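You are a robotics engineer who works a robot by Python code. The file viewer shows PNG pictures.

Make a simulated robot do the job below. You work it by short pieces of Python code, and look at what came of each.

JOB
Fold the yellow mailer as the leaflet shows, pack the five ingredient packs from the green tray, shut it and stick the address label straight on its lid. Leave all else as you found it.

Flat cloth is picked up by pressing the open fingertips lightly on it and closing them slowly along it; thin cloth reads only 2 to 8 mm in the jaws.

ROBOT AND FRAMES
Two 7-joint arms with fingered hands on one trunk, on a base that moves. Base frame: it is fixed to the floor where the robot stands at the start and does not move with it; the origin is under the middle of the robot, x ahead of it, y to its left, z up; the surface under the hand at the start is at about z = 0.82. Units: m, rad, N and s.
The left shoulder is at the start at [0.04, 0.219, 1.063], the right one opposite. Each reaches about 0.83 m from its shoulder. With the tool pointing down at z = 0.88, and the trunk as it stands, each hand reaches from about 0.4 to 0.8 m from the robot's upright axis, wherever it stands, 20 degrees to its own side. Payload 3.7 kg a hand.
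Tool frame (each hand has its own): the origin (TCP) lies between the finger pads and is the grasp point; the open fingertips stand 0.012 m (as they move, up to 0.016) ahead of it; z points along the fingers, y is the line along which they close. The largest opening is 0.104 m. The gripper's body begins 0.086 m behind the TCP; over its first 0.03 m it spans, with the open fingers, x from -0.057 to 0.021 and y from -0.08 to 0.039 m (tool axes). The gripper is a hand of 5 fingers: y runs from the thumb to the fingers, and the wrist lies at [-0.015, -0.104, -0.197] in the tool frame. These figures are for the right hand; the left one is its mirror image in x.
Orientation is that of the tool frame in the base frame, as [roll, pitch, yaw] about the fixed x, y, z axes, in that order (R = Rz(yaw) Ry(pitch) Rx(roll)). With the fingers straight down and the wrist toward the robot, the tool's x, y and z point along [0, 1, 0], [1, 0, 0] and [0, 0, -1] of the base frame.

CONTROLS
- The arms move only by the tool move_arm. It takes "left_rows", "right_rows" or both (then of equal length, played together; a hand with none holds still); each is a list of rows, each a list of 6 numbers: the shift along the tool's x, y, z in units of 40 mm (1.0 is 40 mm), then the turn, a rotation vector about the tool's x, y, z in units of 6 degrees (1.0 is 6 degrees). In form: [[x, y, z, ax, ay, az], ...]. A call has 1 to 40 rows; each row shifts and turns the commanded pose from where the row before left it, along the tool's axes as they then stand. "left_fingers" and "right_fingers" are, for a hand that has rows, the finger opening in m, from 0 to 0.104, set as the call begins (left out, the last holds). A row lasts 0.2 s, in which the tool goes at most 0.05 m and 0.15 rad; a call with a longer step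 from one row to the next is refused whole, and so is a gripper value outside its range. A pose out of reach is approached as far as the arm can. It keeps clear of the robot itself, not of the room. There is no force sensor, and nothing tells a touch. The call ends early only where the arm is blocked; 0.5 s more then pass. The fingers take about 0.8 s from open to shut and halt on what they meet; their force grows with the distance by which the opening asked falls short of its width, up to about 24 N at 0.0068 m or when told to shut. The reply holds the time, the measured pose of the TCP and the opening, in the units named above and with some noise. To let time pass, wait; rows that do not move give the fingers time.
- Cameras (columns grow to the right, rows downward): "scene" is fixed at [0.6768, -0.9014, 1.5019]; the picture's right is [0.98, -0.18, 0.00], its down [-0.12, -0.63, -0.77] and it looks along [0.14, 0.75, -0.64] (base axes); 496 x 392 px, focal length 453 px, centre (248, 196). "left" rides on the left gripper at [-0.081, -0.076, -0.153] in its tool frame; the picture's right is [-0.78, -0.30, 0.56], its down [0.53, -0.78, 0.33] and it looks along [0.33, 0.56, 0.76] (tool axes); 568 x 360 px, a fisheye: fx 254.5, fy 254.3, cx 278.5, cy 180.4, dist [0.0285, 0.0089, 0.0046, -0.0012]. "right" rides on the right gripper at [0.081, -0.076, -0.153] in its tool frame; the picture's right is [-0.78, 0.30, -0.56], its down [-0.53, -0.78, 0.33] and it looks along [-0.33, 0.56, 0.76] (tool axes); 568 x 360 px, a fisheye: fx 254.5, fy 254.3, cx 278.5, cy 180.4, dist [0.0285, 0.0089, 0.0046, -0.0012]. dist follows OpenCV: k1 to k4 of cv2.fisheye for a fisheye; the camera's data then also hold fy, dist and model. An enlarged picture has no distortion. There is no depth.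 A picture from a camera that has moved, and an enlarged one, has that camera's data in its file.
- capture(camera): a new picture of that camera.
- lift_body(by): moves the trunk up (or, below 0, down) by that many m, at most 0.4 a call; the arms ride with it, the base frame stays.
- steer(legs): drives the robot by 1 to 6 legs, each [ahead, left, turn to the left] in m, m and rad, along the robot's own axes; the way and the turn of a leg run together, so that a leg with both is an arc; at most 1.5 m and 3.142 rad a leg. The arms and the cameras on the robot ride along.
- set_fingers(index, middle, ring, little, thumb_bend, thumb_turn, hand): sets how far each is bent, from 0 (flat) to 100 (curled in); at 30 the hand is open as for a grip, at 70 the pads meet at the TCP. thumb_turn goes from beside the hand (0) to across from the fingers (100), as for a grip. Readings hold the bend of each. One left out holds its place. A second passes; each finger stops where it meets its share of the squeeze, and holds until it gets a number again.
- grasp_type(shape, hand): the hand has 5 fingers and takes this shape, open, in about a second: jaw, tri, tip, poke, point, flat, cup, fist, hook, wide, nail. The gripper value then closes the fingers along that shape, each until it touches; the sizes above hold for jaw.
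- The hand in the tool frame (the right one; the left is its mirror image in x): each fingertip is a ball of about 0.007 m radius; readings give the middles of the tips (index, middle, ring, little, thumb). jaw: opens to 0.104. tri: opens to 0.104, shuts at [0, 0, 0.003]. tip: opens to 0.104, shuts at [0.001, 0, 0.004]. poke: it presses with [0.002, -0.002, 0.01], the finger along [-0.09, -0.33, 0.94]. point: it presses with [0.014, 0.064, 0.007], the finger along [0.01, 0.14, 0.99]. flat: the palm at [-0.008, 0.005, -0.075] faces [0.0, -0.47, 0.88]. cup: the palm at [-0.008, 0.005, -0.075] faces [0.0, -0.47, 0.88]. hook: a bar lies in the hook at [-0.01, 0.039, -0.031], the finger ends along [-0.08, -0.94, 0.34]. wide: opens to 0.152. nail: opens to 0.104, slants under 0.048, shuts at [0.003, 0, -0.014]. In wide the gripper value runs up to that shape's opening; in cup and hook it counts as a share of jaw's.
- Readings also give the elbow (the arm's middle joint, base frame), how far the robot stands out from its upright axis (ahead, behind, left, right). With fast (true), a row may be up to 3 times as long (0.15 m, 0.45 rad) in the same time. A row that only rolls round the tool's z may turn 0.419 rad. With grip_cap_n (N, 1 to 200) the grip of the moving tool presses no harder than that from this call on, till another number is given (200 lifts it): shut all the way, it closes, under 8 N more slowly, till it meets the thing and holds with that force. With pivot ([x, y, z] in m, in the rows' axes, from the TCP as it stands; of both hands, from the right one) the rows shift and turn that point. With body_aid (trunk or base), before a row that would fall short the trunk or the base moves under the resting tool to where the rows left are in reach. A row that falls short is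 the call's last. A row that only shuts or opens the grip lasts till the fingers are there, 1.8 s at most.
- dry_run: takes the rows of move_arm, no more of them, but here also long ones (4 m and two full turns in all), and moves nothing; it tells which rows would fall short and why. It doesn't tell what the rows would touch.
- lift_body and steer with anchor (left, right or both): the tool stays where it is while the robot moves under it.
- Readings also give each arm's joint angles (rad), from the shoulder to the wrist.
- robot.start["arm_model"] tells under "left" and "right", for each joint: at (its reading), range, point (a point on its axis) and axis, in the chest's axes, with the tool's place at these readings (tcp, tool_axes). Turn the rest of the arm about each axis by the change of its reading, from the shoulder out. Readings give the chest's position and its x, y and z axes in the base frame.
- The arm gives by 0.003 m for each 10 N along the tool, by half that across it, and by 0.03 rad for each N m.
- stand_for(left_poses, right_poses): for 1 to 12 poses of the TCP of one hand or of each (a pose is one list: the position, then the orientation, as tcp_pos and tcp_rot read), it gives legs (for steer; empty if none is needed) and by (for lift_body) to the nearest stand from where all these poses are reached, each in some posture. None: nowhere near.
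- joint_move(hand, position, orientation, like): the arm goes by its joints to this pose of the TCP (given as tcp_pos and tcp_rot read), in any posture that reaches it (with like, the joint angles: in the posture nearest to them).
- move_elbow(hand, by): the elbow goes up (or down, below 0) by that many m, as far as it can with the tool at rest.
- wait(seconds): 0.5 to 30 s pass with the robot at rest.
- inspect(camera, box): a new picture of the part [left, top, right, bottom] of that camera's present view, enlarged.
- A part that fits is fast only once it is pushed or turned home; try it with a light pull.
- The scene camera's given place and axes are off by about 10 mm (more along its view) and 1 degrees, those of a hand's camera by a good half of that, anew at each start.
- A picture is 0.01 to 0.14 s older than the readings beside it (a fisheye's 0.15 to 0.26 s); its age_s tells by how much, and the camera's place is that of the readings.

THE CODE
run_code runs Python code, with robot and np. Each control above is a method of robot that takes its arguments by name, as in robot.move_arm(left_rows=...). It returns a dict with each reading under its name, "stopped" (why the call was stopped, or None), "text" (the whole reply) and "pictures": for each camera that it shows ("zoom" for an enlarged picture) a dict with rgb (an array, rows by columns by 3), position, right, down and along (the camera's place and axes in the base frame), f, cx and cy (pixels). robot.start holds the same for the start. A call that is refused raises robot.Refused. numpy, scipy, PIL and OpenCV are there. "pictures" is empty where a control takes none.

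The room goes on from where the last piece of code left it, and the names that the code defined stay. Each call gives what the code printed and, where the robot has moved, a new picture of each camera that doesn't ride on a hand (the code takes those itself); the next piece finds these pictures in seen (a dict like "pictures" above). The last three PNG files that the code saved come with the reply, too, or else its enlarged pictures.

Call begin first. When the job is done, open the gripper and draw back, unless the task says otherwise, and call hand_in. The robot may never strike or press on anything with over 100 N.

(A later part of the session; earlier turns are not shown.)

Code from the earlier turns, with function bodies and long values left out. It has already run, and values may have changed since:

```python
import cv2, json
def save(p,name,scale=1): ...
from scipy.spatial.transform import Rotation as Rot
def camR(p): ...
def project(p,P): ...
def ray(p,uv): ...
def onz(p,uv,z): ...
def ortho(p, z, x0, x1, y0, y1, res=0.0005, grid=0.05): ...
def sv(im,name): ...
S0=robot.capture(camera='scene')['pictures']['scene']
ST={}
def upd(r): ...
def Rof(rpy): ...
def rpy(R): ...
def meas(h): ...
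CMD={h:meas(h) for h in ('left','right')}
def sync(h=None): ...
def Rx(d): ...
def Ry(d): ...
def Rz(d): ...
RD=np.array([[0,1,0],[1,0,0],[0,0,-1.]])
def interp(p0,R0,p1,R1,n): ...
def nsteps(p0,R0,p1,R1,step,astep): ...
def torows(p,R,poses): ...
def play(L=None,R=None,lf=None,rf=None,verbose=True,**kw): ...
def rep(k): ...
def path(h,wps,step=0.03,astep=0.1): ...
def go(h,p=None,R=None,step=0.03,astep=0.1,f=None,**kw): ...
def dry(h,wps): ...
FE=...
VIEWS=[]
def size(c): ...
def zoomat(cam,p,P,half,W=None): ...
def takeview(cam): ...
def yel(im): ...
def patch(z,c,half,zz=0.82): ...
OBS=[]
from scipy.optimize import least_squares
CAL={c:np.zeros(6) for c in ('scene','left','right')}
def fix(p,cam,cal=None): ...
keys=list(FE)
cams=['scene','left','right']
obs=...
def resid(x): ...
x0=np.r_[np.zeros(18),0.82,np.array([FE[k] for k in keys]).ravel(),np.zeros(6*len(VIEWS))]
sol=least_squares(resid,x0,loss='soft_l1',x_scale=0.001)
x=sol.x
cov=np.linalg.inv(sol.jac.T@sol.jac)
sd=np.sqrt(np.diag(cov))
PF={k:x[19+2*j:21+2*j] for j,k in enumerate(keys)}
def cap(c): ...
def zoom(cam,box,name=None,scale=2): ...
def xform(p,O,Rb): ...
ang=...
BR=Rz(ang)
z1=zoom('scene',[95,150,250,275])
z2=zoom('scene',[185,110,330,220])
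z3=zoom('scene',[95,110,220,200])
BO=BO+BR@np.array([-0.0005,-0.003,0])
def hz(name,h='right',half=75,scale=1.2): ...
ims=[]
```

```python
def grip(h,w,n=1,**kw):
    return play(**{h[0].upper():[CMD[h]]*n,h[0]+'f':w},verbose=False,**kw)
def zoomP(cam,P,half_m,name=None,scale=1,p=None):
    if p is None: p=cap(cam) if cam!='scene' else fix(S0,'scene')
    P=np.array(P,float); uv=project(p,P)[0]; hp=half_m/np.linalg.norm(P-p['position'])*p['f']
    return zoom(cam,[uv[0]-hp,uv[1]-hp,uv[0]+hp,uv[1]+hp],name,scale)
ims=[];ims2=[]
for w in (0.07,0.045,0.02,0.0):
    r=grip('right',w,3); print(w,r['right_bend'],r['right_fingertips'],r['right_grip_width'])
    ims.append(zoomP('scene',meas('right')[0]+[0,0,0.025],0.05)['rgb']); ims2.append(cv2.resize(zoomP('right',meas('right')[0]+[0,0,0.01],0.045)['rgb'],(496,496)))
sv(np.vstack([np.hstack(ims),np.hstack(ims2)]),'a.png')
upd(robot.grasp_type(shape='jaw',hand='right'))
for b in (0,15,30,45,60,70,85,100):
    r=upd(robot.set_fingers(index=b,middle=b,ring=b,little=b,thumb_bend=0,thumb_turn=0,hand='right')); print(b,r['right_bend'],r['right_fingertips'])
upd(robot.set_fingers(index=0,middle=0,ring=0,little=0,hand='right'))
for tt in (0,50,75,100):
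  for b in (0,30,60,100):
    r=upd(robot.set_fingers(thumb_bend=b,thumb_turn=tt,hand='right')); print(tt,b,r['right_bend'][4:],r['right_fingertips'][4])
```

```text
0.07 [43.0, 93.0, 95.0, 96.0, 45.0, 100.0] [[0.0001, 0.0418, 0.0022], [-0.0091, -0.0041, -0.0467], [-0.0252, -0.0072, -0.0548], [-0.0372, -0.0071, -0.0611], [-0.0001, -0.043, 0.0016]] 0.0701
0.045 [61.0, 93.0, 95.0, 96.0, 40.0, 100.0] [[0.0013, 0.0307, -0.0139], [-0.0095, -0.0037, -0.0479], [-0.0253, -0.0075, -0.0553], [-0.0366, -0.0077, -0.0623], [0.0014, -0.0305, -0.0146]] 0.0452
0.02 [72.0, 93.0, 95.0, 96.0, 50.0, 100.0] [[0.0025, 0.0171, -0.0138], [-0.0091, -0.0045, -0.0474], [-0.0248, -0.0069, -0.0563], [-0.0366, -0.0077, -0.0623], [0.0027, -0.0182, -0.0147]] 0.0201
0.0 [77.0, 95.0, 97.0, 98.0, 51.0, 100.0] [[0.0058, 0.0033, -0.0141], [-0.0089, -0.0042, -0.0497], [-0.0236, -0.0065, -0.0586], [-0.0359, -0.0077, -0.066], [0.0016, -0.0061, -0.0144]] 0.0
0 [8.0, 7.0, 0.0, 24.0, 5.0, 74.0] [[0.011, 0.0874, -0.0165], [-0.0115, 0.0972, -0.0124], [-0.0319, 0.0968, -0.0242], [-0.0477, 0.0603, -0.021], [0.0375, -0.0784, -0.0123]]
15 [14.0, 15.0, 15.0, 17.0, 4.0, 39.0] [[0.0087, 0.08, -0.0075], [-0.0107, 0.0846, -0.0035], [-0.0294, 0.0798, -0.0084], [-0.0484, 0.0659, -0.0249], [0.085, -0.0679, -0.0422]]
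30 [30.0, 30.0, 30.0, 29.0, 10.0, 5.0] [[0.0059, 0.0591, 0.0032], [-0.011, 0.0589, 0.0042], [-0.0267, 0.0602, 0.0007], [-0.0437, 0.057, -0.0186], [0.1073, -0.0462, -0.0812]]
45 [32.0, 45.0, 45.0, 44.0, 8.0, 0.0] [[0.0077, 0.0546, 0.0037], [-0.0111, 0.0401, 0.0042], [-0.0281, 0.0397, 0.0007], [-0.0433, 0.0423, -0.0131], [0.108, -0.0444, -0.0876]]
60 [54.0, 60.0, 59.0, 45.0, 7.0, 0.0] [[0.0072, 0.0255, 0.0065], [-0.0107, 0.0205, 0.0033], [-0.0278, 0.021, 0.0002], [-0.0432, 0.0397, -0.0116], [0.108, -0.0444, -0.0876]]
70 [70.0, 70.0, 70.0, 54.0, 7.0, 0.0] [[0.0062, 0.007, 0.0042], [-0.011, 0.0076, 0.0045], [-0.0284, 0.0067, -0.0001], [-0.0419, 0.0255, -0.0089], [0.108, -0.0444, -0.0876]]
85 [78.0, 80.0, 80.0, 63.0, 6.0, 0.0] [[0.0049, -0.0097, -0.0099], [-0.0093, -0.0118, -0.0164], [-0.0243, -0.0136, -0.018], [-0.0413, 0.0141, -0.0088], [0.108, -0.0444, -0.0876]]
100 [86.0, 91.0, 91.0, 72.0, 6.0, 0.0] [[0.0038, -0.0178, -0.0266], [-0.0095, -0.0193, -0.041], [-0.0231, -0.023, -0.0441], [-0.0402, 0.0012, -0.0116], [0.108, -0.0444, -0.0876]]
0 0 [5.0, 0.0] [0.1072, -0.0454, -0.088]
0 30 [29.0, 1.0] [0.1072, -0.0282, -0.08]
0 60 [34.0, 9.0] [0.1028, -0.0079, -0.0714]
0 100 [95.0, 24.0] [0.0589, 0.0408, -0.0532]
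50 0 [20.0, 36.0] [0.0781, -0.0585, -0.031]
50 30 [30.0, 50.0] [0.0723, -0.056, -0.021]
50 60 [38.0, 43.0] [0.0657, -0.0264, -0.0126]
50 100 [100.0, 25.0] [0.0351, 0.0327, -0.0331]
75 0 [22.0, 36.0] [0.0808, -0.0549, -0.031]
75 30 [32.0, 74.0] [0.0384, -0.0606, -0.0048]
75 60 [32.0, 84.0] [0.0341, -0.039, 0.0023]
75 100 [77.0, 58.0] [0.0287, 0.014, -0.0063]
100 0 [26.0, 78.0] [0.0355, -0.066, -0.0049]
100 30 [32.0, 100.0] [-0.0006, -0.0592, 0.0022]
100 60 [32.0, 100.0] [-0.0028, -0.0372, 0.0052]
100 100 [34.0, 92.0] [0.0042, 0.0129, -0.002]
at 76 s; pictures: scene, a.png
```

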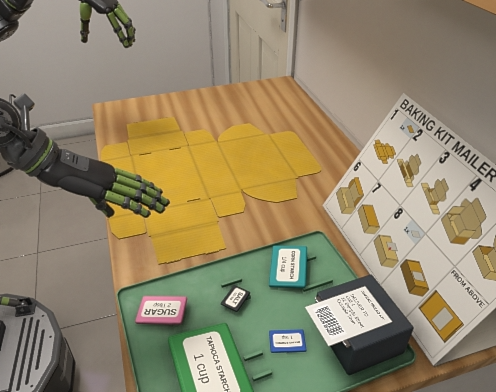

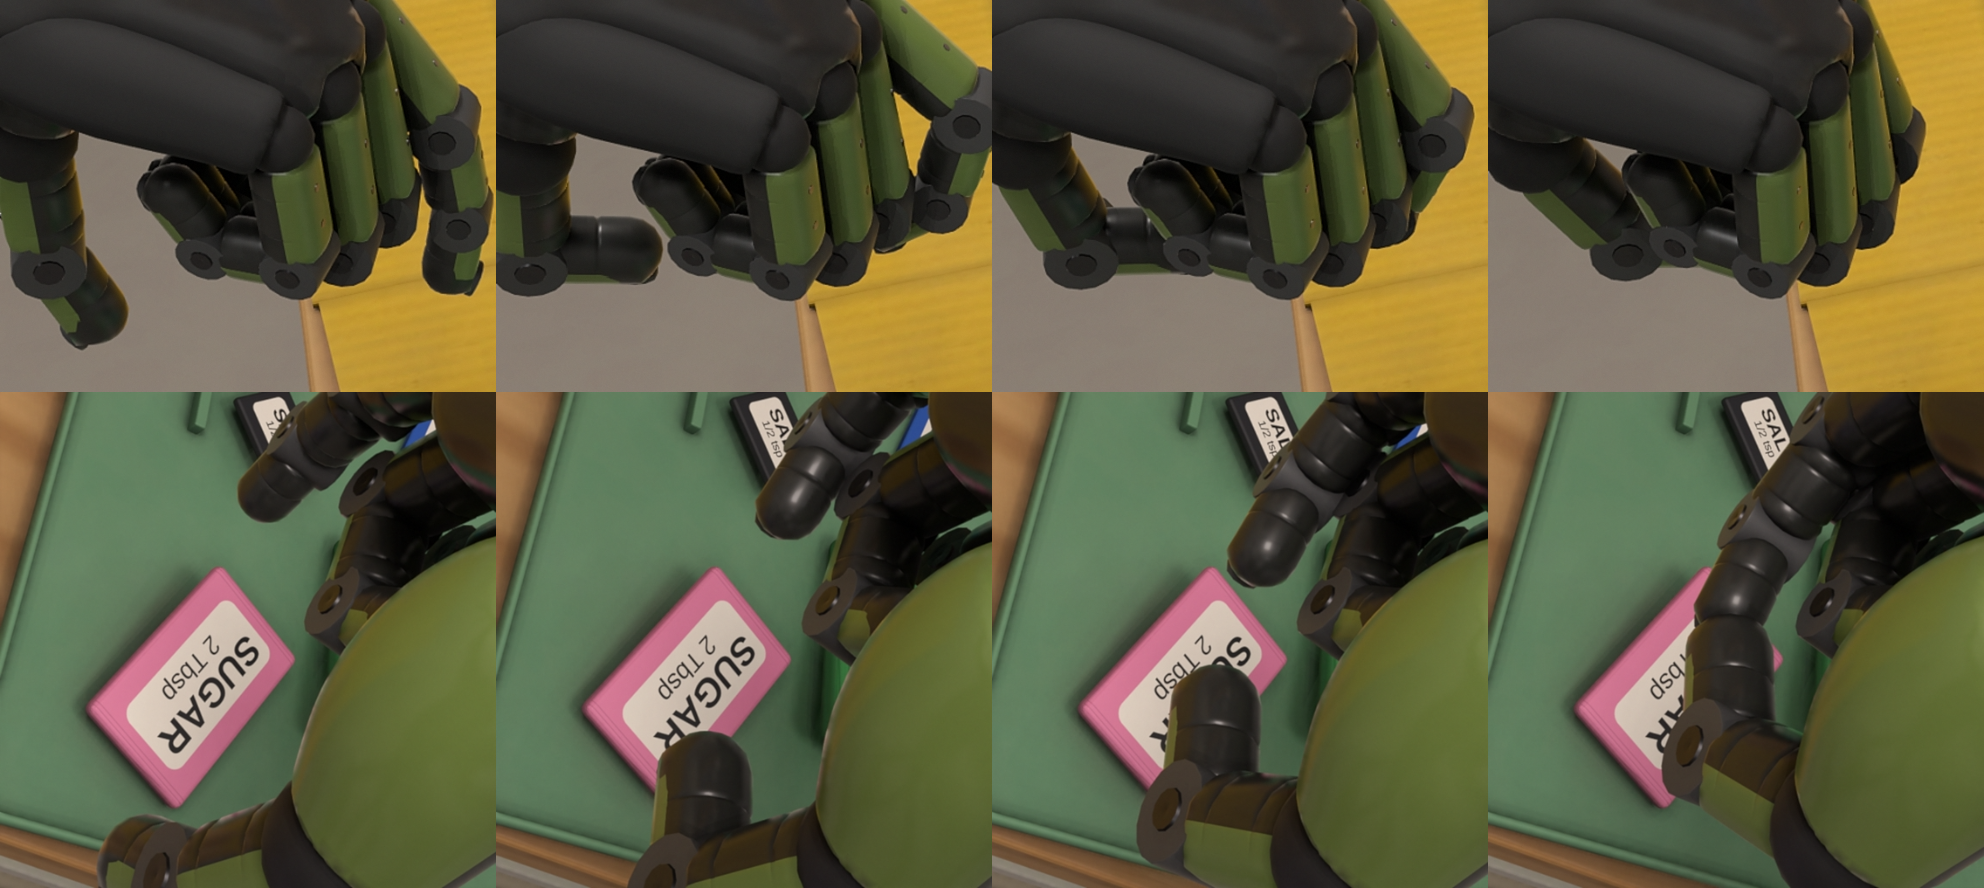

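```python
AM=robot.start['arm_model']
def rotm(a,t):
    K=np.array([[0,-a[2],a[1]],[a[2],0,-a[0]],[-a[1],a[0],0]]); return np.eye(3)+np.sin(t)*K+(1-np.cos(t))*K@K
AMn={h:dict(at=np.array(AM[h]['at']),rng=np.array(AM[h]['range']),pt=np.array(AM[h]['point']),ax=np.array(AM[h]['axis'])/np.linalg.norm(AM[h]['axis'],axis=1)[:,None],tcp=np.array(AM[h]['tcp']),R=np.array(AM[h]['tool_axes']).T) for h in AM}
def chest(): return np.array(ST['chest position']),np.array(ST['chest axes']).T
def fk(h,q,ch=None):
    m=AMn[h]; c,C=ch if ch is not None else chest(); R=C.copy(); t=c.copy(); pts=[];axs=[]
    for i in range(7):
        pts.append(R@m['pt'][i]+t); axs.append(R@m['ax'][i])
        Ri=rotm(m['ax'][i],q[i]-m['at'][i]); t=t+R@(m['pt'][i]-Ri@m['pt'][i]); R=R@Ri
    return R@m['tcp']+t,R@m['R'],np.array(pts),np.array(axs)
def ik(h,p,R,q0,ch=None,it=60,margin=0.03):
    m=AMn[h]; q=np.array(q0,float); lo=m['rng'][:,0]+margin; hi=m['rng'][:,1]-margin
    for _ in range(it):
        pp,RR,pts,axs=fk(h,q,ch); e=np.r_[p-pp,0.2*Rot.from_matrix(R@RR.T).as_rotvec()]
        if np.linalg.norm(e)<2e-4: break
        J=np.vstack([np.cross(axs,pp-pts).T,0.2*axs.T]); act=np.ones(7,bool)
        for _ in range(3):
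            Ja=J*act; dq=Ja.T@np.linalg.solve(Ja@Ja.T+1e-4*np.eye(6),e)
            bad=((q<=lo+1e-6)&(dq<0))|((q>=hi-1e-6)&(dq>0))
            if not (bad&act).any(): break
            act&=~bad
        dq*=min(1,0.3/max(1e-9,np.abs(dq).max())); q=np.clip(q+dq,lo,hi)
    return q,np.linalg.norm(e)
for h in AMn:
    a=fk(h,ST[h+'_joint angles']); print(h,a[0]-meas(h)[0],np.degrees(Rot.from_matrix(a[1]@meas(h)[1].T).as_rotvec()))
upd(robot.grasp_type(shape='jaw',hand='right'))
p=np.array([0.56,-0.3,1.05]); SC=fix(S0,'scene')
d=(p+[0,0,0.04])-SC['position']; d/=np.linalg.norm(d)
yv=np.array([1,0,0.])-d[0]*d; yv/=np.linalg.norm(yv); Rs=np.stack([d,yv,np.cross(d,yv)],1); print(Rs)
print(dry('right',[(p,Rs)]))
```

```text
left [-0.0017  0.0014  0.0004] [-0.1409 -0.0983  0.0135]
right [-0.0018  0.0004  0.0032] [-0.1156 -0.1317  0.0392]
[[-0.1581  0.9874  0.    ]
 [ 0.8118  0.13   -0.5693]
 [-0.5621 -0.09   -0.8221]]
every row is in reach
right fingertips at the last pose, as now bent (base frame): [[0.616, -0.288, 1.041], [0.619, -0.302, 1.049], [0.621, -0.314, 1.061], [0.622, -0.315, 1.086], [0.5, -0.307, 1.056]]
at 77 s; pictures: scene
```

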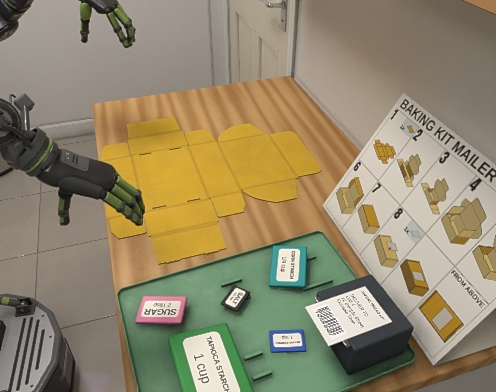

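```python
go('right',[0.42,-0.42,1.05],RD)
p=np.array([0.58,0.0,1.02])
d=(p+[0,0,0.04])-SC['position']; d/=np.linalg.norm(d)
yv=np.array([1,0,0.])-d[0]*d; yv/=np.linalg.norm(yv); Rs=np.stack([d,yv,np.cross(d,yv)],1)
t=dry('left',[(p,Rs)]); print(t)
def side(h,z,rng=(-0.16,0.04,-0.13,0.11),res=0.0004,grid=0.02):
    p,R=meas(h); Rb=np.stack([-R[:,2],-R[:,1],np.cross(-R[:,2],-R[:,1])],1)
    return ortho(xform(z,p,Rb),0,-rng[1],-rng[0],-rng[3],-rng[2],res=res,grid=grid)
if t.startswith('every'):
    go('left',p,Rs); ims=[]
    for sh,w in [('jaw',0.104),('jaw',0.0),('point',None),('flat',None),('nail',0.045),('wide',0.152)]:
        upd(robot.grasp_type(shape=sh,hand='left')); 
        if w is not None: grip('left',w,2)
        upd(robot.wait(seconds=1.0)); print(sh,ST['left_fingertips'],ST['left_bend'])
        pp,R=meas('left'); z=zoomP('scene',pp+R@[0,-0.01,-0.06],0.14); ims.append(side('left',z))
    sv(np.vstack([np.hstack(ims[:3]),np.hstack(ims[3:])]),'a.png')
```

```text
right pos [ 0.417  -0.4163  1.0515] err mm [-3.   3.7  1.5] rot err deg [ 0.3  0.1 -0. ] w 0.0951
every row is in reach
left fingertips at the last pose, as now bent (base frame): [[0.637, -0.001, 1.019], [0.636, 0.013, 1.011], [0.636, 0.031, 1.007], [0.631, 0.052, 1.017], [0.52, -0.006, 1.023]]
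left pos [ 0.5772 -0.0003  1.0227] err mm [-2.8 -0.3  2.7] rot err deg [ 0.1  0.3 -0.1] w 0.1035
jaw [[-0.0064, 0.0582, 0.0032], [0.0112, 0.0594, 0.0049], [0.028, 0.0594, 0.0006], [0.0433, 0.0573, -0.0192], [-0.0002, -0.0582, 0.0023]] [30.0, 30.0, 30.0, 30.0, 30.0, 97.0]
jaw [[-0.0069, 0.0035, 0.0036], [0.0111, 0.0017, 0.0023], [0.0266, 0.0036, 0.0001], [0.0423, 0.0052, -0.0118], [0.0015, 0.0011, -0.0004]] [71.0, 71.0, 71.0, 71.0, 75.0, 100.0]
point [[-0.014, 0.0629, 0.0008], [0.0098, -0.007, -0.0579], [0.025, -0.01, -0.0627], [0.038, -0.01, -0.067], [-0.018, 0.0294, -0.0266]] [29.0, 100.0, 100.0, 100.0, 98.0, 87.0]
flat [[-0.0123, 0.0959, -0.0236], [0.0113, 0.106, -0.0193], [0.0326, 0.095, -0.0207], [0.0556, 0.0756, -0.0364], [-0.0411, 0.0578, -0.0474]] [0.0, 0.0, 1.0, 0.0, 32.0, 0.0]
nail [[-0.0011, 0.0302, -0.0138], [0.0082, -0.004, -0.0471], [0.026, -0.0066, -0.0556], [0.0369, -0.0085, -0.0624], [-0.0007, -0.0299, -0.0143]] [61.0, 93.0, 95.0, 96.0, 40.0, 100.0]
wide [[-0.0055, 0.0826, -0.0146], [0.0107, 0.0826, -0.013], [0.0264, 0.084, -0.0158], [0.0462, 0.0763, -0.037], [-0.0006, -0.084, -0.0147]] [14.0, 16.0, 13.0, 0.0, 0.0, 100.0]
at 106 s; pictures: scene, a.png
```

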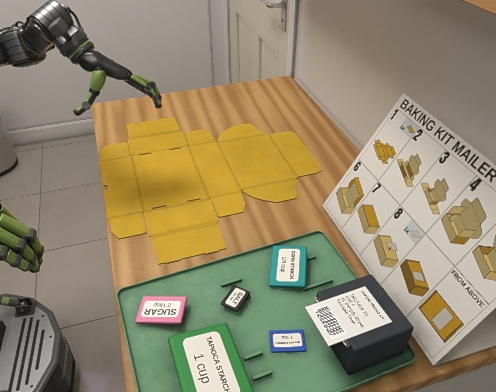

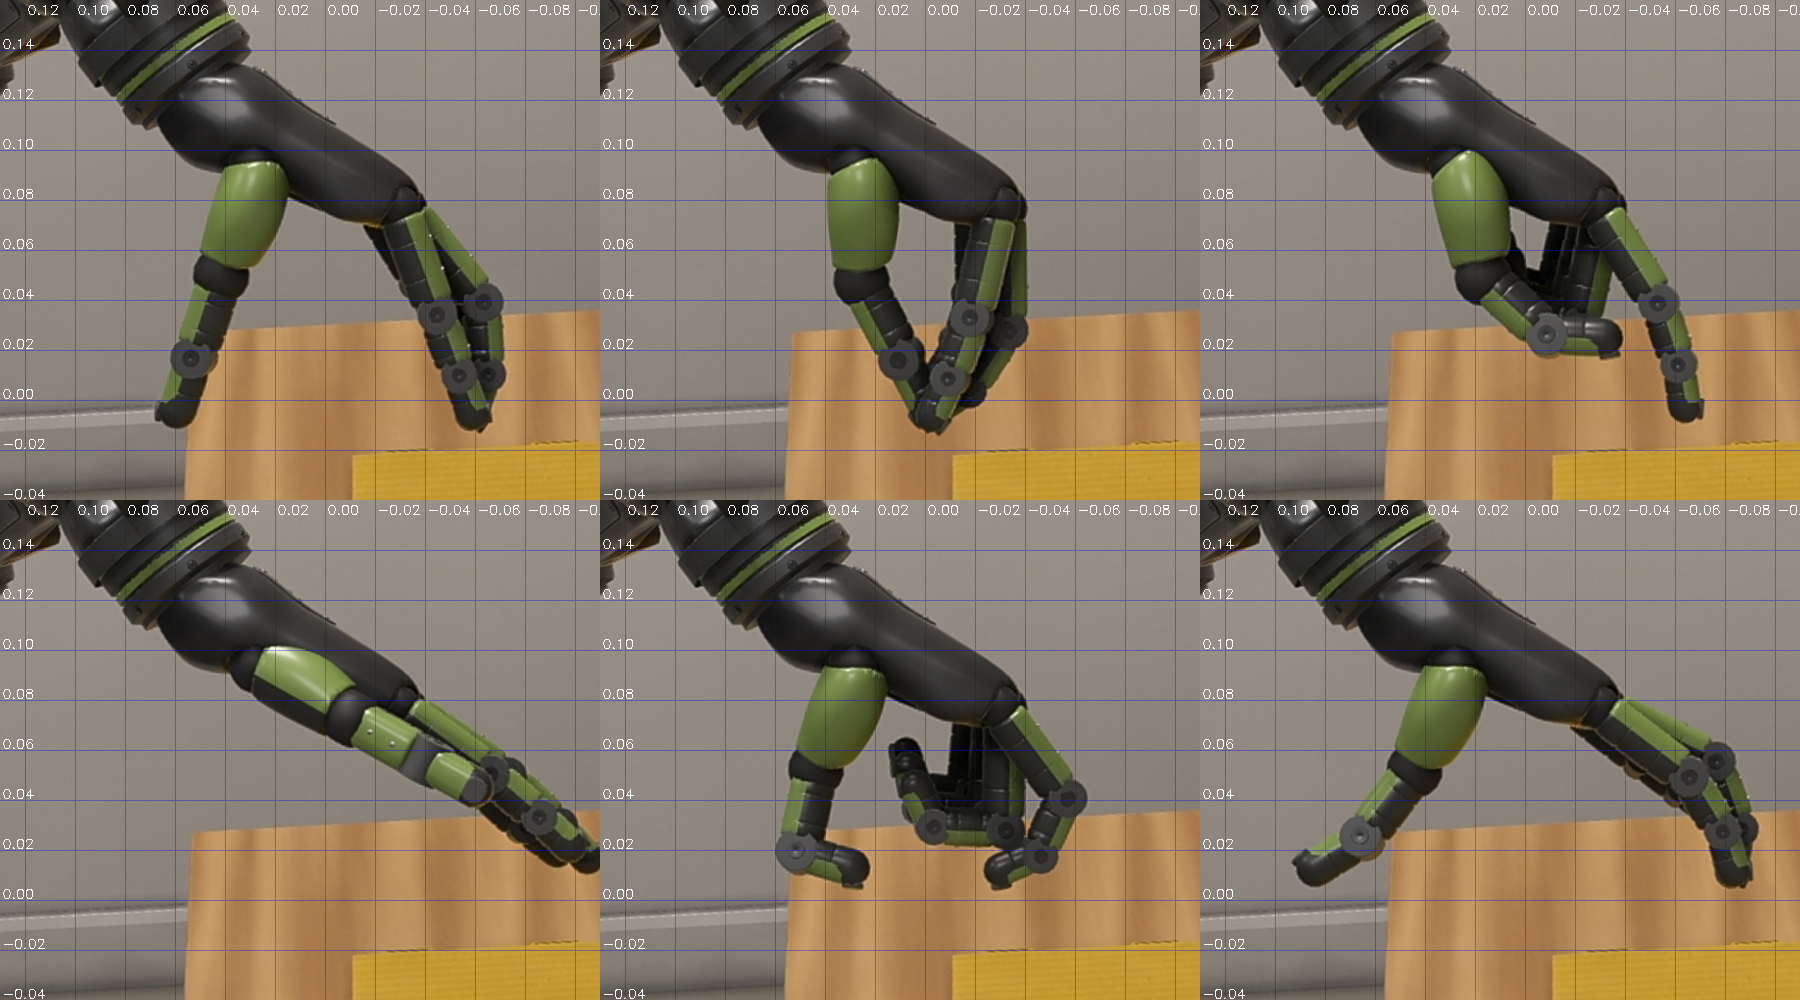

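```python
upd(robot.grasp_type(shape='jaw',hand='left'))
go('left',[0.45,0.2,1.02],RD)
go('right',[0.40,-0.25,1.02],RD)
upd(robot.wait(seconds=0.5))
a=cap('left'); b=cap('right'); save(a,'a.png',2); save(b,'b.png',2)
zoom('scene',[0,270,130,392],'c.png',2)
print(ST['stands out'])
```

```text
left pos [0.4479 0.1999 1.0226] err mm [-2.1 -0.1  2.6] rot err deg [-0.2  0.1 -0.1] w 0.0967
right pos [ 0.4003 -0.2495  1.0221] err mm [0.3 0.5 2.1] rot err deg [ 0.2  0.2 -0. ] w 0.0951
[0.524, 0.401, 0.533, 0.574]
at 114 s; pictures: scene, a.png, b.png, c.png
```

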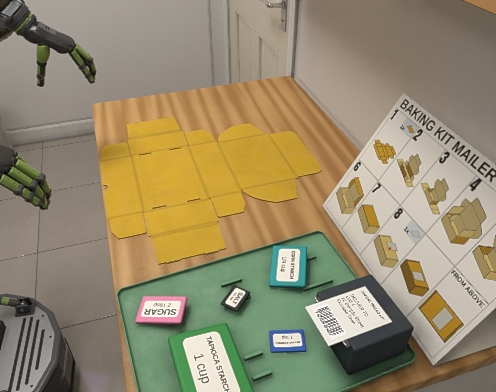

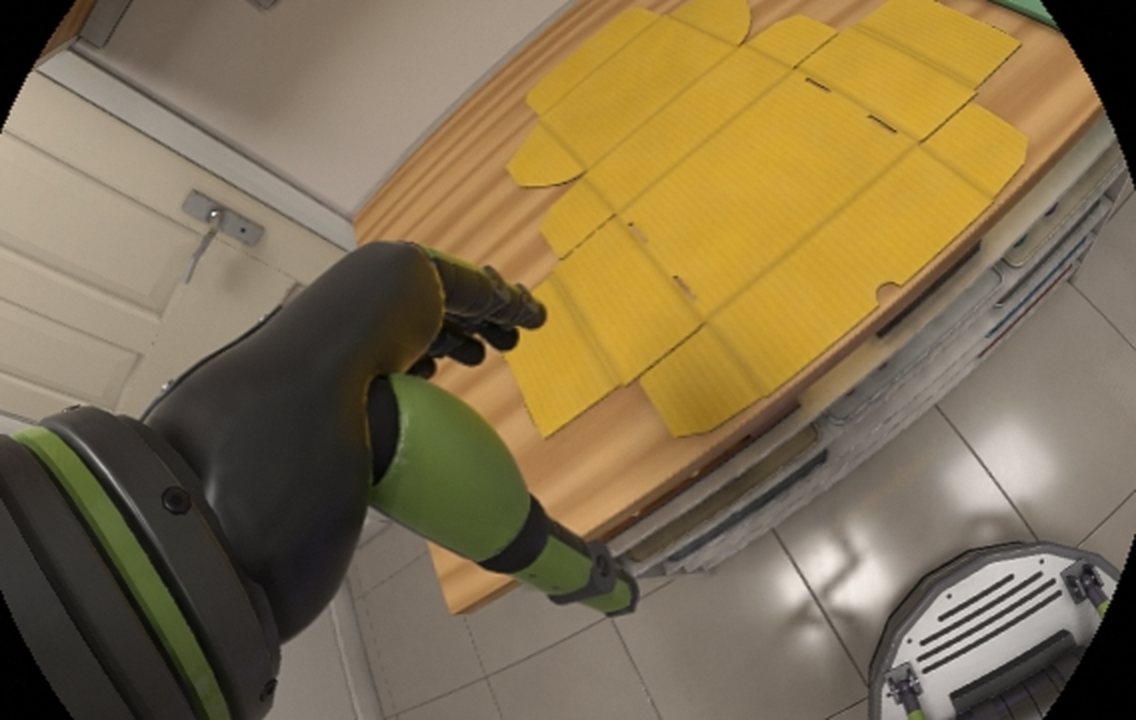

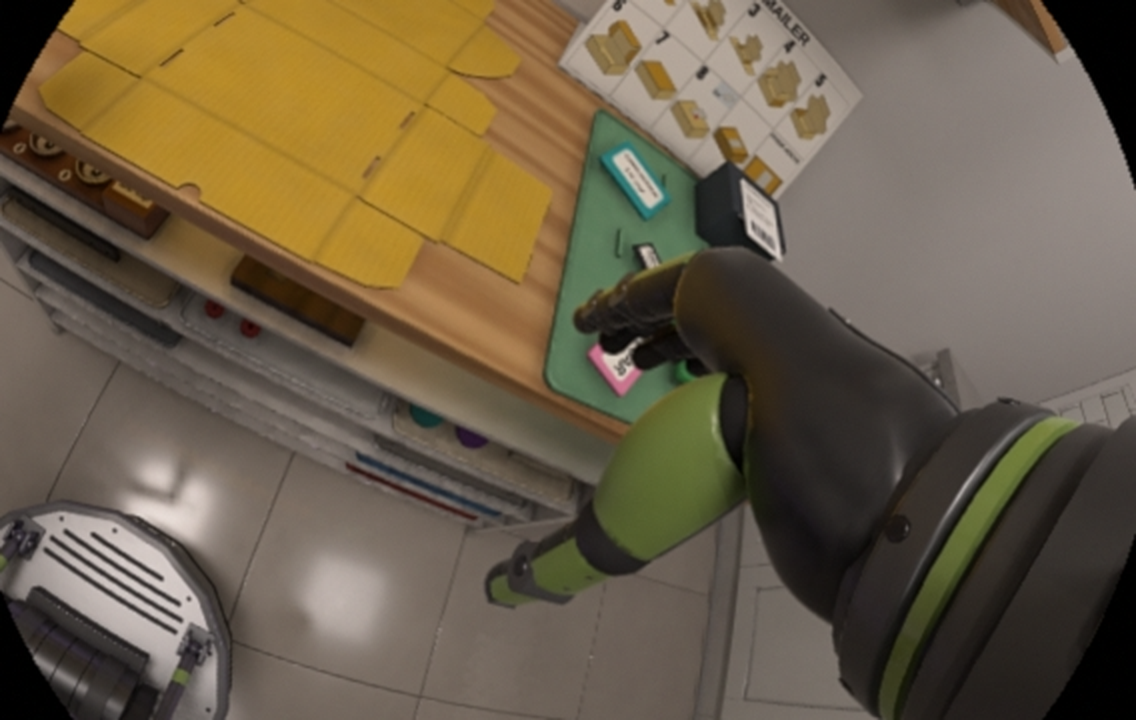

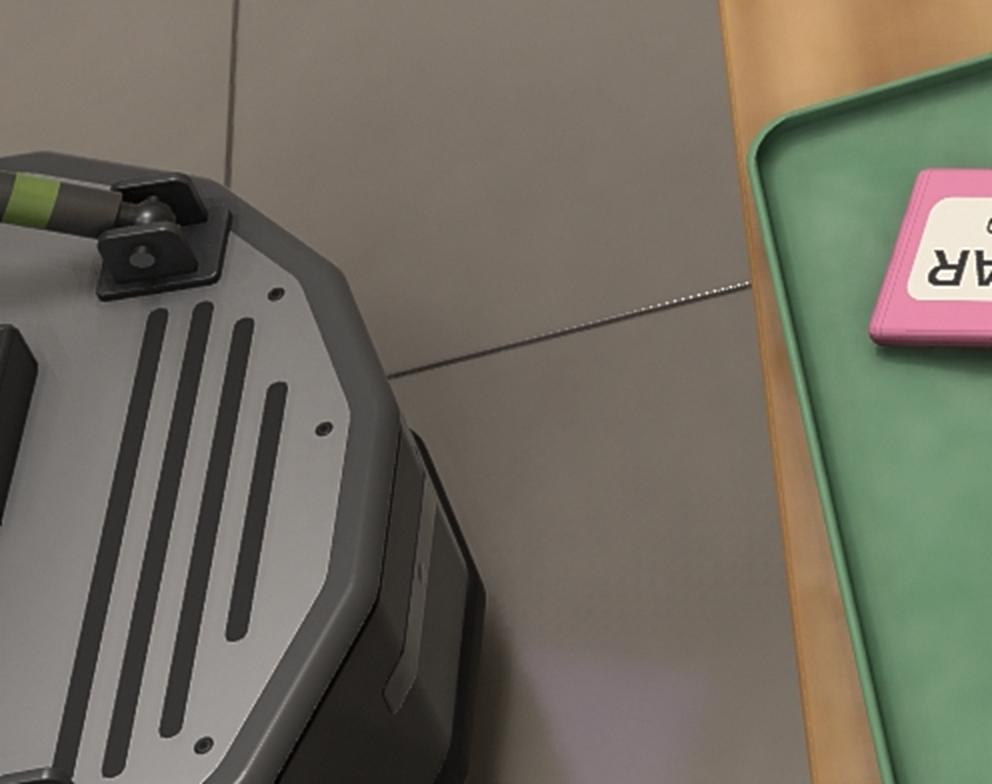

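```python
def tri(obs):
    A=np.zeros((3,3)); bb=np.zeros(3)
    for p,uv in obs:
        d=ray(p,uv); M=np.eye(3)-np.outer(d,d); A+=M; bb+=M@p['position']
    X=np.linalg.solve(A,bb); 
    return X,[round(float(np.linalg.norm(np.cross(X-p['position'],ray(p,uv))))*1000,1) for p,uv in obs]
print(tri([(a,(905/2,688/2)),(b,(20/2,540/2)),(SC,(19,301))]))
print(tri([(a,(1083/2,580/2)),(b,(193/2,648/2))]))
sv(np.hstack([ortho(b,0.29,-0.1,0.7,-0.4,0.4,res=0.0015,grid=0.1),ortho(b,0.0,-0.1,0.7,-0.4,0.4,res=0.0015,grid=0.1),ortho(SC,0.05,-0.1,0.7,-0.4,0.4,res=0.0015,grid=0.1)]),'a.png')
```

```text
(array([0.1311, 0.1581, 0.2963]), [5.4, 6.8, 6.2])
(array([ 0.1305, -0.1616,  0.2647]), [0.5, 0.5])
at 114 s; pictures: a.png
```

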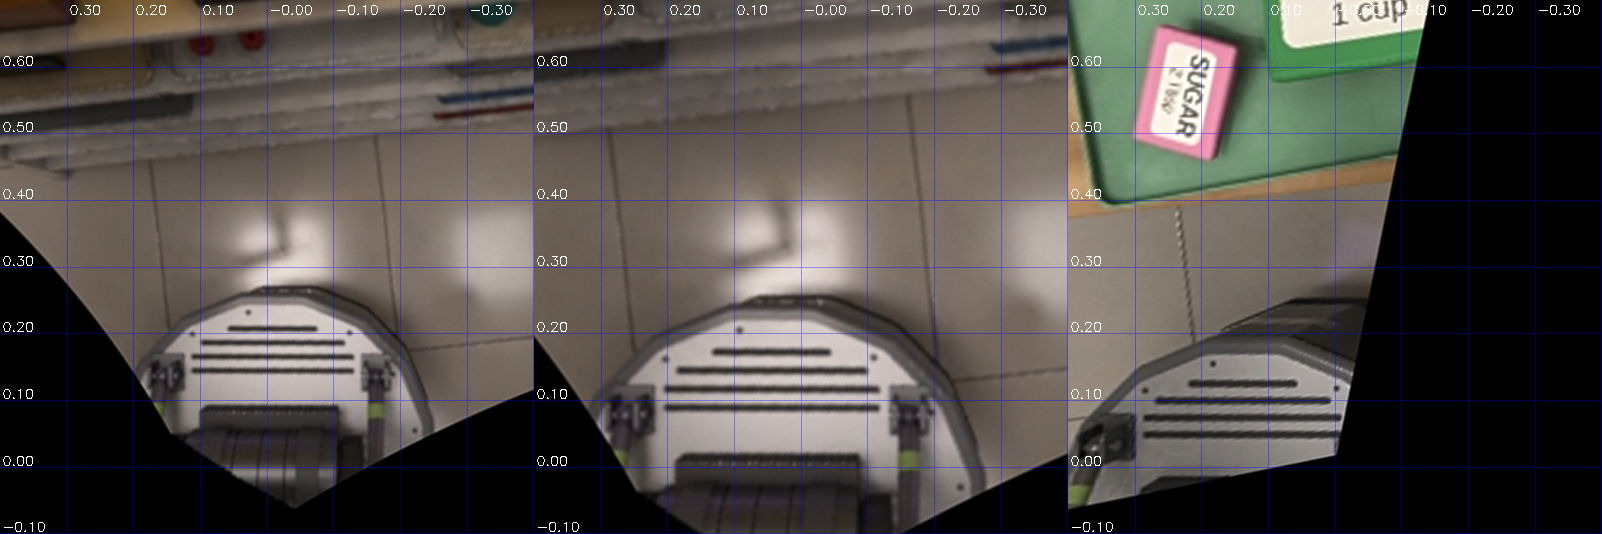

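```python
ZT=0.82
def W(u,v,w=0): return BO+BR@np.array([u,v,0.])+[0,0,ZT+w]
def toB(P): return BR.T@(np.array(P)-BO)-[0,0,ZT]
def OR(yaw=0,pitch=0,roll=0):
    # yaw about up (+ = fingers point left), pitch + = fingers tip forward/up (wrist lower), roll about forward
    return BR@Rz(yaw)@Ry(-pitch)@Rx(roll)@RD
rng=np.random.default_rng(0)
def bestik(h,p,R,ch,n=6):
    best=None
    seeds=[np.array([0.8,0.6,-0.5 if h=='left' else 0.5,1.6,0,0,0])]+[rng.uniform(*AMn[h]['rng'].T) for _ in range(n)]
    for s in seeds:
        q,e=ik(h,p,R,s,ch)
        if e<1e-3:
            m=np.minimum(q-AMn[h]['rng'][:,0],AMn[h]['rng'][:,1]-q).min()
            if best is None or m>best[1]: best=(q,m)
    return best
tests=[('left',W(0.02,0,0.012),OR(-90)),('left',W(0.02,0,0.012),OR(-60,-20)),('right',W(-0.16,0,0),OR(0)),('right',W(-0.16,0,0),OR(45,20)),('right',W(0,-0.27,0),OR(90)),('right',W(0,-0.1,0.1),OR(90,-30)),('right',W(0.12,-0.17,0),OR(90)),('right',W(0.22,-0.17,0),OR(70)),('right',W(0.12,-0.1,0.05),OR(0)),('right',W(0.0,-0.1,0.05),OR(0,-30)),('right',W(0.1,0,0.2),OR(0,30)),('right',W(0,-0.1,0.02),OR(-60))]
for D in (0.47,0.53,0.6):
  for H in (1.06,1.15,1.23):
    c=W(-D,0); c[2]=H; out=[]
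    for h,p,R in tests:
        b_=bestik(h,p,R,(c,BR)); out.append('  - ' if b_ is None else '%.2f'%b_[1])
    print(D,H,' '.join(out))
```

```text
0.47 1.06 0.83 0.48 0.14   -  0.04 0.09 0.17   -  0.80 0.49 0.48 0.40
0.47 1.15 0.74 0.61 0.24 0.12   -  0.69 0.54   -  0.21 0.54 0.04 0.42
0.47 1.23 0.67 0.60 0.35 0.35 0.91 0.24 0.06   -  0.73 0.57 0.18 0.04
0.53 1.06 0.71 0.57 0.05 0.11 0.24 0.56   -    -  0.22 0.51 0.48 0.21
0.53 1.15 0.62 0.53 0.39 0.27 0.76 0.11   -    -  0.75 0.26 0.63 0.43
0.53 1.23 0.09 0.47 0.49 0.48 0.79 0.41   -    -  0.27 0.75 0.41 0.48
0.6 1.06 0.29 0.24 0.35 0.35 0.36 0.45   -    -  0.22 0.08 0.14 0.27
0.6 1.15   -    -  0.28 0.49 0.10 0.50   -    -  0.21 0.43 0.06 0.29
0.6 1.23   -    -  0.26 0.69   -  0.46   -    -  0.28 0.22 0.07 0.44
at 114 s; pictures: none, as the robot has not moved
```

```python
r=upd(robot.lift_body(by=0.11)); print(r['stopped'])
tgt=W(-0.51,0); x,y,hd=ST['robot x, y, heading']
r=upd(robot.steer(legs=[[0,0,float(np.radians(ang)-hd)]])); print(r['stopped'],r['robot x, y, heading'])
x,y,hd=ST['robot x, y, heading']; d=Rz(-np.degrees(hd))@(tgt-[x,y,0])
r=upd(robot.steer(legs=[[float(d[0]),float(d[1]),0]])); print(r['text'])
sync(); print(toB([*ST['robot x, y, heading'][:2],0]))
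```

```text
None
None [-0.0026, 0.0042, 0.113]
time: 121.8
left_tcp_pos: [0.5792, 0.2269, 1.132]
left_tcp_rot: [-3.141, -0.003, 1.682]
left_grip_width: 0.0967
left_shape: jaw
left_bend: [31.0, 30.0, 30.0, 33.0, 33.0, 97.0]
left_fingertips: [[-0.0057, 0.0587, 0.003], [0.0111, 0.0583, 0.0039], [0.0271, 0.0595, -0.0003], [0.0423, 0.0542, -0.017], [0.0006, -0.0597, 0.0026]]
left_joint angles: [1.684, 0.918, -1.107, 2.086, 1.306, -1.745, 1.066]
left_elbow: [0.3484, 0.4617, 1.1996]
right_tcp_pos: [0.5828, -0.2262, 1.1317]
right_tcp_rot: [-3.138, -0.004, 1.685]
right_grip_width: 0.0951
right_shape: jaw
right_bend: [30.0, 30.0, 30.0, 31.0, 35.0, 97.0]
right_fingertips: [[0.0059, 0.0588, 0.0037], [-0.0112, 0.0591, 0.0038], [-0.0276, 0.059, 0.0009], [-0.0428, 0.0569, -0.0196], [0.0004, -0.059, 0.0013]]
right_joint angles: [-0.602, 1.983, 1.117, 2.232, 1.578, -1.367, 1.045]
right_elbow: [0.3399, -0.5077, 1.2803]
trunk travel left (down, up): [-0.404, 0.067]
robot x, y, heading: [0.1594, -0.0232, 0.115]
stands out: [0.525, 0.341, 0.532, 0.574]
chest position: [0.1609, -0.0237, 1.1663]
chest axes: [[0.9936, 0.1133, -0.002], [-0.1133, 0.9936, 0.0004], [0.0021, -0.0002, 1.0]]
[-0.5046 -0.0039 -0.82  ]
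at 122 s; pictures: scene
```

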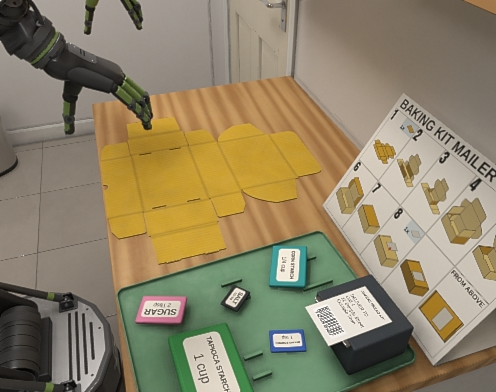

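```python
A_,B_,H_=0.0765,0.120,0.082
def T(R=np.eye(3),t=(0,0,0)):
    M=np.eye(4); M[:3,:3]=R; M[:3,3]=t; return M
def hinge(o,out,deg):
    # child frame: x = outward from hinge, y = along hinge, z = inner normal
    out=np.array(out,float); R=np.stack([out,np.cross([0,0,1],out),[0,0,1]],1)
    return T(R@Ry(-deg),o)
BOX=dict(u=0.,v=0.,yaw=0.,F=0,B=0,L=0,R=0,Li=0,Ri=0,eFL=0,eFR=0,eBL=0,eBR=0,lid=0,tuck=0,wL=0,wR=0)
def frames(s=None):
    s=s or BOX; Fm={}
    b=T(BR@Rz(s['yaw']),W(s['u'],s['v'])); Fm['base']=b
    Fm['F']=b@hinge((-A_,0,0),(-1,0,0),s['F']); Fm['B']=b@hinge((A_,0,0),(1,0,0),s['B'])
    for k,sg in(('L',1),('R',-1)):
        Fm[k]=b@hinge((0,sg*B_,0),(0,sg,0),s[k]); st=Fm[k]@hinge((0.0835,0,0),(1,0,0),s[k+'i']/2); Fm[k+'s']=st
        Fm[k+'i']=st@hinge((0.0055,0,0),(1,0,0),s[k+'i']/2)
        Fm['eF'+k]=Fm['F']@hinge((0.041,-sg*0.118,0),(0,-sg,0),s['eF'+k]); Fm['eB'+k]=Fm['B']@hinge((0.041,sg*0.118,0),(0,sg,0),s['eB'+k])
    Fm['lid']=Fm['B']@hinge((H_,0,0),(1,0,0),s['lid']); Fm['tuck']=Fm['lid']@hinge((0.150,0,0),(1,0,0),s['tuck'])
    for k,sg in(('L',1),('R',-1)): Fm['w'+k]=Fm['lid']@hinge((0,sg*0.110,0),(0,sg,0),s['w'+k])
    return Fm
ear=np.array([(0,-0.0385),(0.069,-0.0385),(0.073,-0.034),(0.073,0.022),(0.046,0.035),(0,0.038)])
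wing=np.array([(0,0.002),(0.015,0.005),(0.03,0.014),(0.05,0.033),(0.073,0.066),(0.073,0.118),(0,0.143)])
POLY={'base':[(-A_,-B_),(A_,-B_),(A_,B_),(-A_,B_)],'F':[(0,-.118),(H_,-.118),(H_,.118),(0,.118)],'B':[(0,-.118),(H_,-.118),(H_,.118),(0,.118)],
 'lid':[(0,-.11),(.15,-.11),(.15,.11),(0,.11)],'tuck':[(0,-.106),(.06,-.106),(.071,-.1),(.075,-.088),(.075,.088),(.071,.1),(.06,.106),(0,.106)],
 'eBL':ear*[1,-1],'eBR':ear,'eFL':ear,'eFR':ear*[1,-1],'wL':wing*[1,-1],'wR':wing}
for k in 'LR':
    POLY[k]=[(0,-.078),(.0835,-.078),(.0835,.078),(0,.078)]; POLY[k+'i']=[(0,-.074),(.08,-.0705),(.08,.0705),(0,.074)]
def pt(name,x,y,z=0,s=None): return (frames(s)[name]@[x,y,z,1])[:3]
def polys(s=None):
    Fm=frames(s); out={k:np.array([(Fm[k]@[x,y,0,1])[:3] for x,y in P]) for k,P in POLY.items()}
    for i,(a,b) in enumerate([(1,1),(1,-1),(-1,1),(-1,-1)]):
        out['s%d'%i]=np.array([(Fm['base']@[a*x,b*y,0,1])[:3] for x,y in[(.025,.112),(.056,.112),(.056,.117),(.025,.117)]])
    return out
def drawline(im,p,A,B,col,sc=1,th=1):
    P=np.linspace(A,B,8)
    if ((P-p['position'])@p['along']<0.01).any(): return
    uv=(project(p,P)*sc-0.5)
    if np.abs(uv).max()<1e4: cv2.polylines(im,[np.round(uv*8).astype(np.int32)],False,col,th,cv2.LINE_AA,3)
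def overlay(p,sc=2,s=None,only=None):
    im=np.ascontiguousarray(cv2.resize(p['rgb'],None,fx=sc,fy=sc,interpolation=cv2.INTER_CUBIC))
    for k,P in polys(s).items():
        if only and k not in only: continue
        for i in range(len(P)): drawline(im,p,P[i],P[(i+1)%len(P)],(255,0,60),sc)
    return im
upd(robot.wait(seconds=0.5))
sv(overlay(cap('left')),'a.png'); sv(overlay(cap('right')),'b.png'); sv(overlay(zoom('scene',[95,100,330,275])),'c.png')
```

```text
at 126 s; pictures: scene, a.png, b.png, c.png
```

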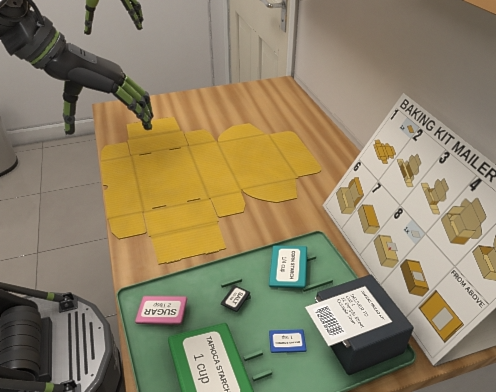

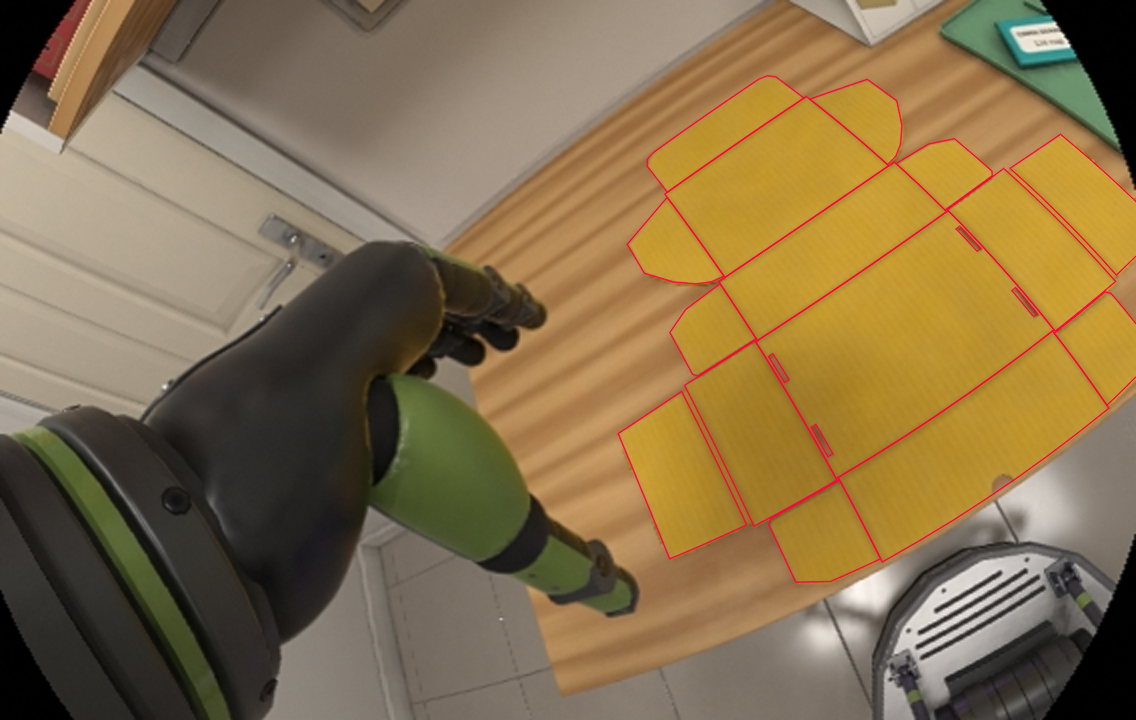

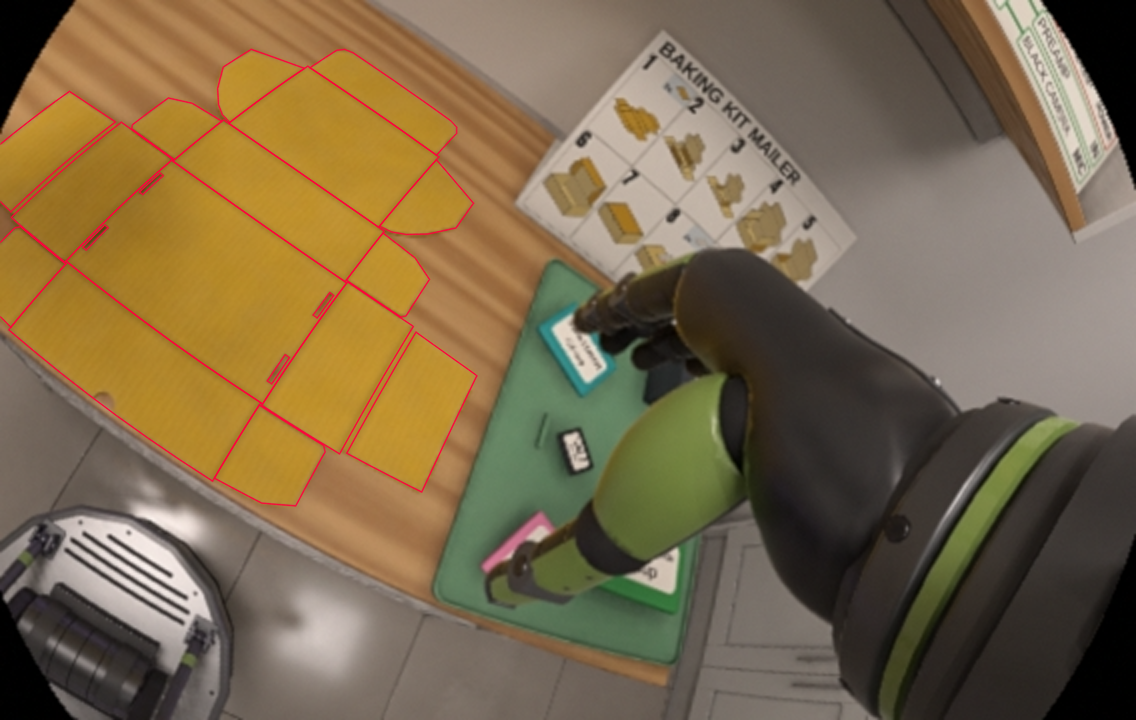

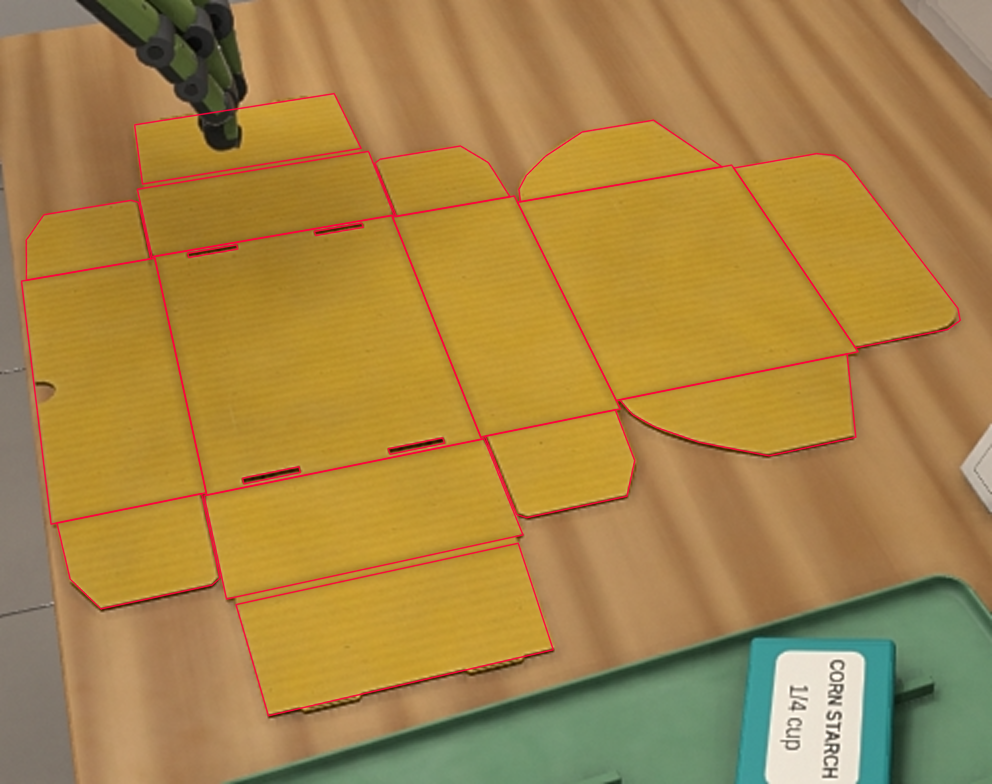

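```python
def rest(t=0.5): return upd(robot.wait(seconds=t))
def resync(*hs):
    hs=hs or('left','right'); acc={h:[] for h in hs}
    for i in range(2):
        rest()
        for h in hs: acc[h].append(meas(h))
    for h in hs: CMD[h]=(np.mean([a[0] for a in acc[h]],0),Rot.from_matrix([a[1] for a in acc[h]]).mean().as_matrix())
def tips(h,box=True):
    p,R=meas(h); P=p+np.array(ST[h+'_fingertips'])@R.T
    return np.array([toB(x) for x in P]) if box else P
def shape(h,s,w=None,t=0.5):
    upd(robot.grasp_type(shape=s,hand=h))
    if w is not None: grip(h,w,2)
    if t: rest(t)
resync()
grip('left',0.104,2)
print(dry('left',[(W(0.02,0.0,0.1),OR(-75)),(W(0.02,0.0,0.012),OR(-75))]))
go('left',W(0.02,0.0,0.1),OR(-75)); go('left',W(0.02,0,0.03),step=0.015); resync('left'); go('left',W(0.02,0,0.022),OR(-75))
print(ST['left_elbow'],ST['left_joint angles'])
for w in np.arange(0.021,0.0085,-0.001):
    go('left',W(0.02,0,w),verbose=False); 
    e=(meas('left')[0]-CMD['left'][0])*1000
    print('%.3f'%w,np.round(e,1),np.round(tips('left')[:,2]*1000,1),ST['left_fingertips'][1],ST['left_fingertips'][4])
    if e[2]>2: break
```

```text
every row is in reach
left fingertips at the last pose, as now bent (base frame): [[0.697, -0.018, 0.828], [0.713, -0.012, 0.827], [0.728, -0.006, 0.831], [0.74, 0.004, 0.848], [0.66, 0.094, 0.829]]
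left pos [0.6828 0.0389 0.9176] err mm [ 2.5 -0.1 -2.4] rot err deg [ 0.1 -0.1 -0. ] w 0.0967
left pos [0.682  0.0391 0.8492] err mm [ 1.7  0.1 -0.8] rot err deg [0.1 0.  0.1] w 0.0967
left pos [0.6785 0.0391 0.8402] err mm [-1.8  0.1 -1.8] rot err deg [0.1 0.  0.1] w 0.0967
[0.4346, 0.3322, 1.0526] [1.147, 0.401, -1.309, 1.351, 1.463, -0.983, -0.499]
0.021 [-1.7 -0.  -0.7] [17.2 16.3 20.5 37.2 17.8] [0.0111, 0.0583, 0.0039] [0.0006, -0.0597, 0.0026]
0.020 [ 0.6 -1.2 -0.8] [16.1 15.2 19.4 36.1 16.7] [0.0111, 0.0583, 0.0039] [0.0006, -0.0597, 0.0026]
0.019 [ 0.4 -0.1 -0.8] [15.1 14.2 18.4 35.1 15.7] [0.0111, 0.0583, 0.0039] [0.0006, -0.0597, 0.0026]
0.018 [ 0.2  0.8 -1.3] [13.6 12.7 16.9 33.6 14.2] [0.0111, 0.0583, 0.0039] [0.0006, -0.0597, 0.0026]
0.017 [-0.4  0.4 -2.2] [11.7 10.8 15.  31.7 12.3] [0.0111, 0.0583, 0.0039] [0.0006, -0.0597, 0.0026]
0.016 [-0.4  0.5 -1.3] [11.6 10.7 14.9 31.6 12.2] [0.0111, 0.0583, 0.0039] [0.0006, -0.0597, 0.0026]
0.015 [-0.8 -0.9  0. ] [12.  11.7 15.4 32.1 12.4] [0.011, 0.0579, 0.0034] [0.0006, -0.0597, 0.0026]
0.014 [-0.7 -0.9  0.9] [11.9 11.  15.3 32.  12.3] [0.0115, 0.0586, 0.004] [0.0006, -0.0597, 0.0026]
0.013 [-0.8 -0.7  1.6] [11.7 10.8 15.1 31.8 11.8] [0.0115, 0.0586, 0.004] [0.0006, -0.0597, 0.0026]
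0.012 [-1.  -0.4  2.6] [12.2 11.2 15.6 32.3 11.4] [0.0115, 0.0586, 0.004] [0.0006, -0.0597, 0.0026]
at 142 s; pictures: scene
```

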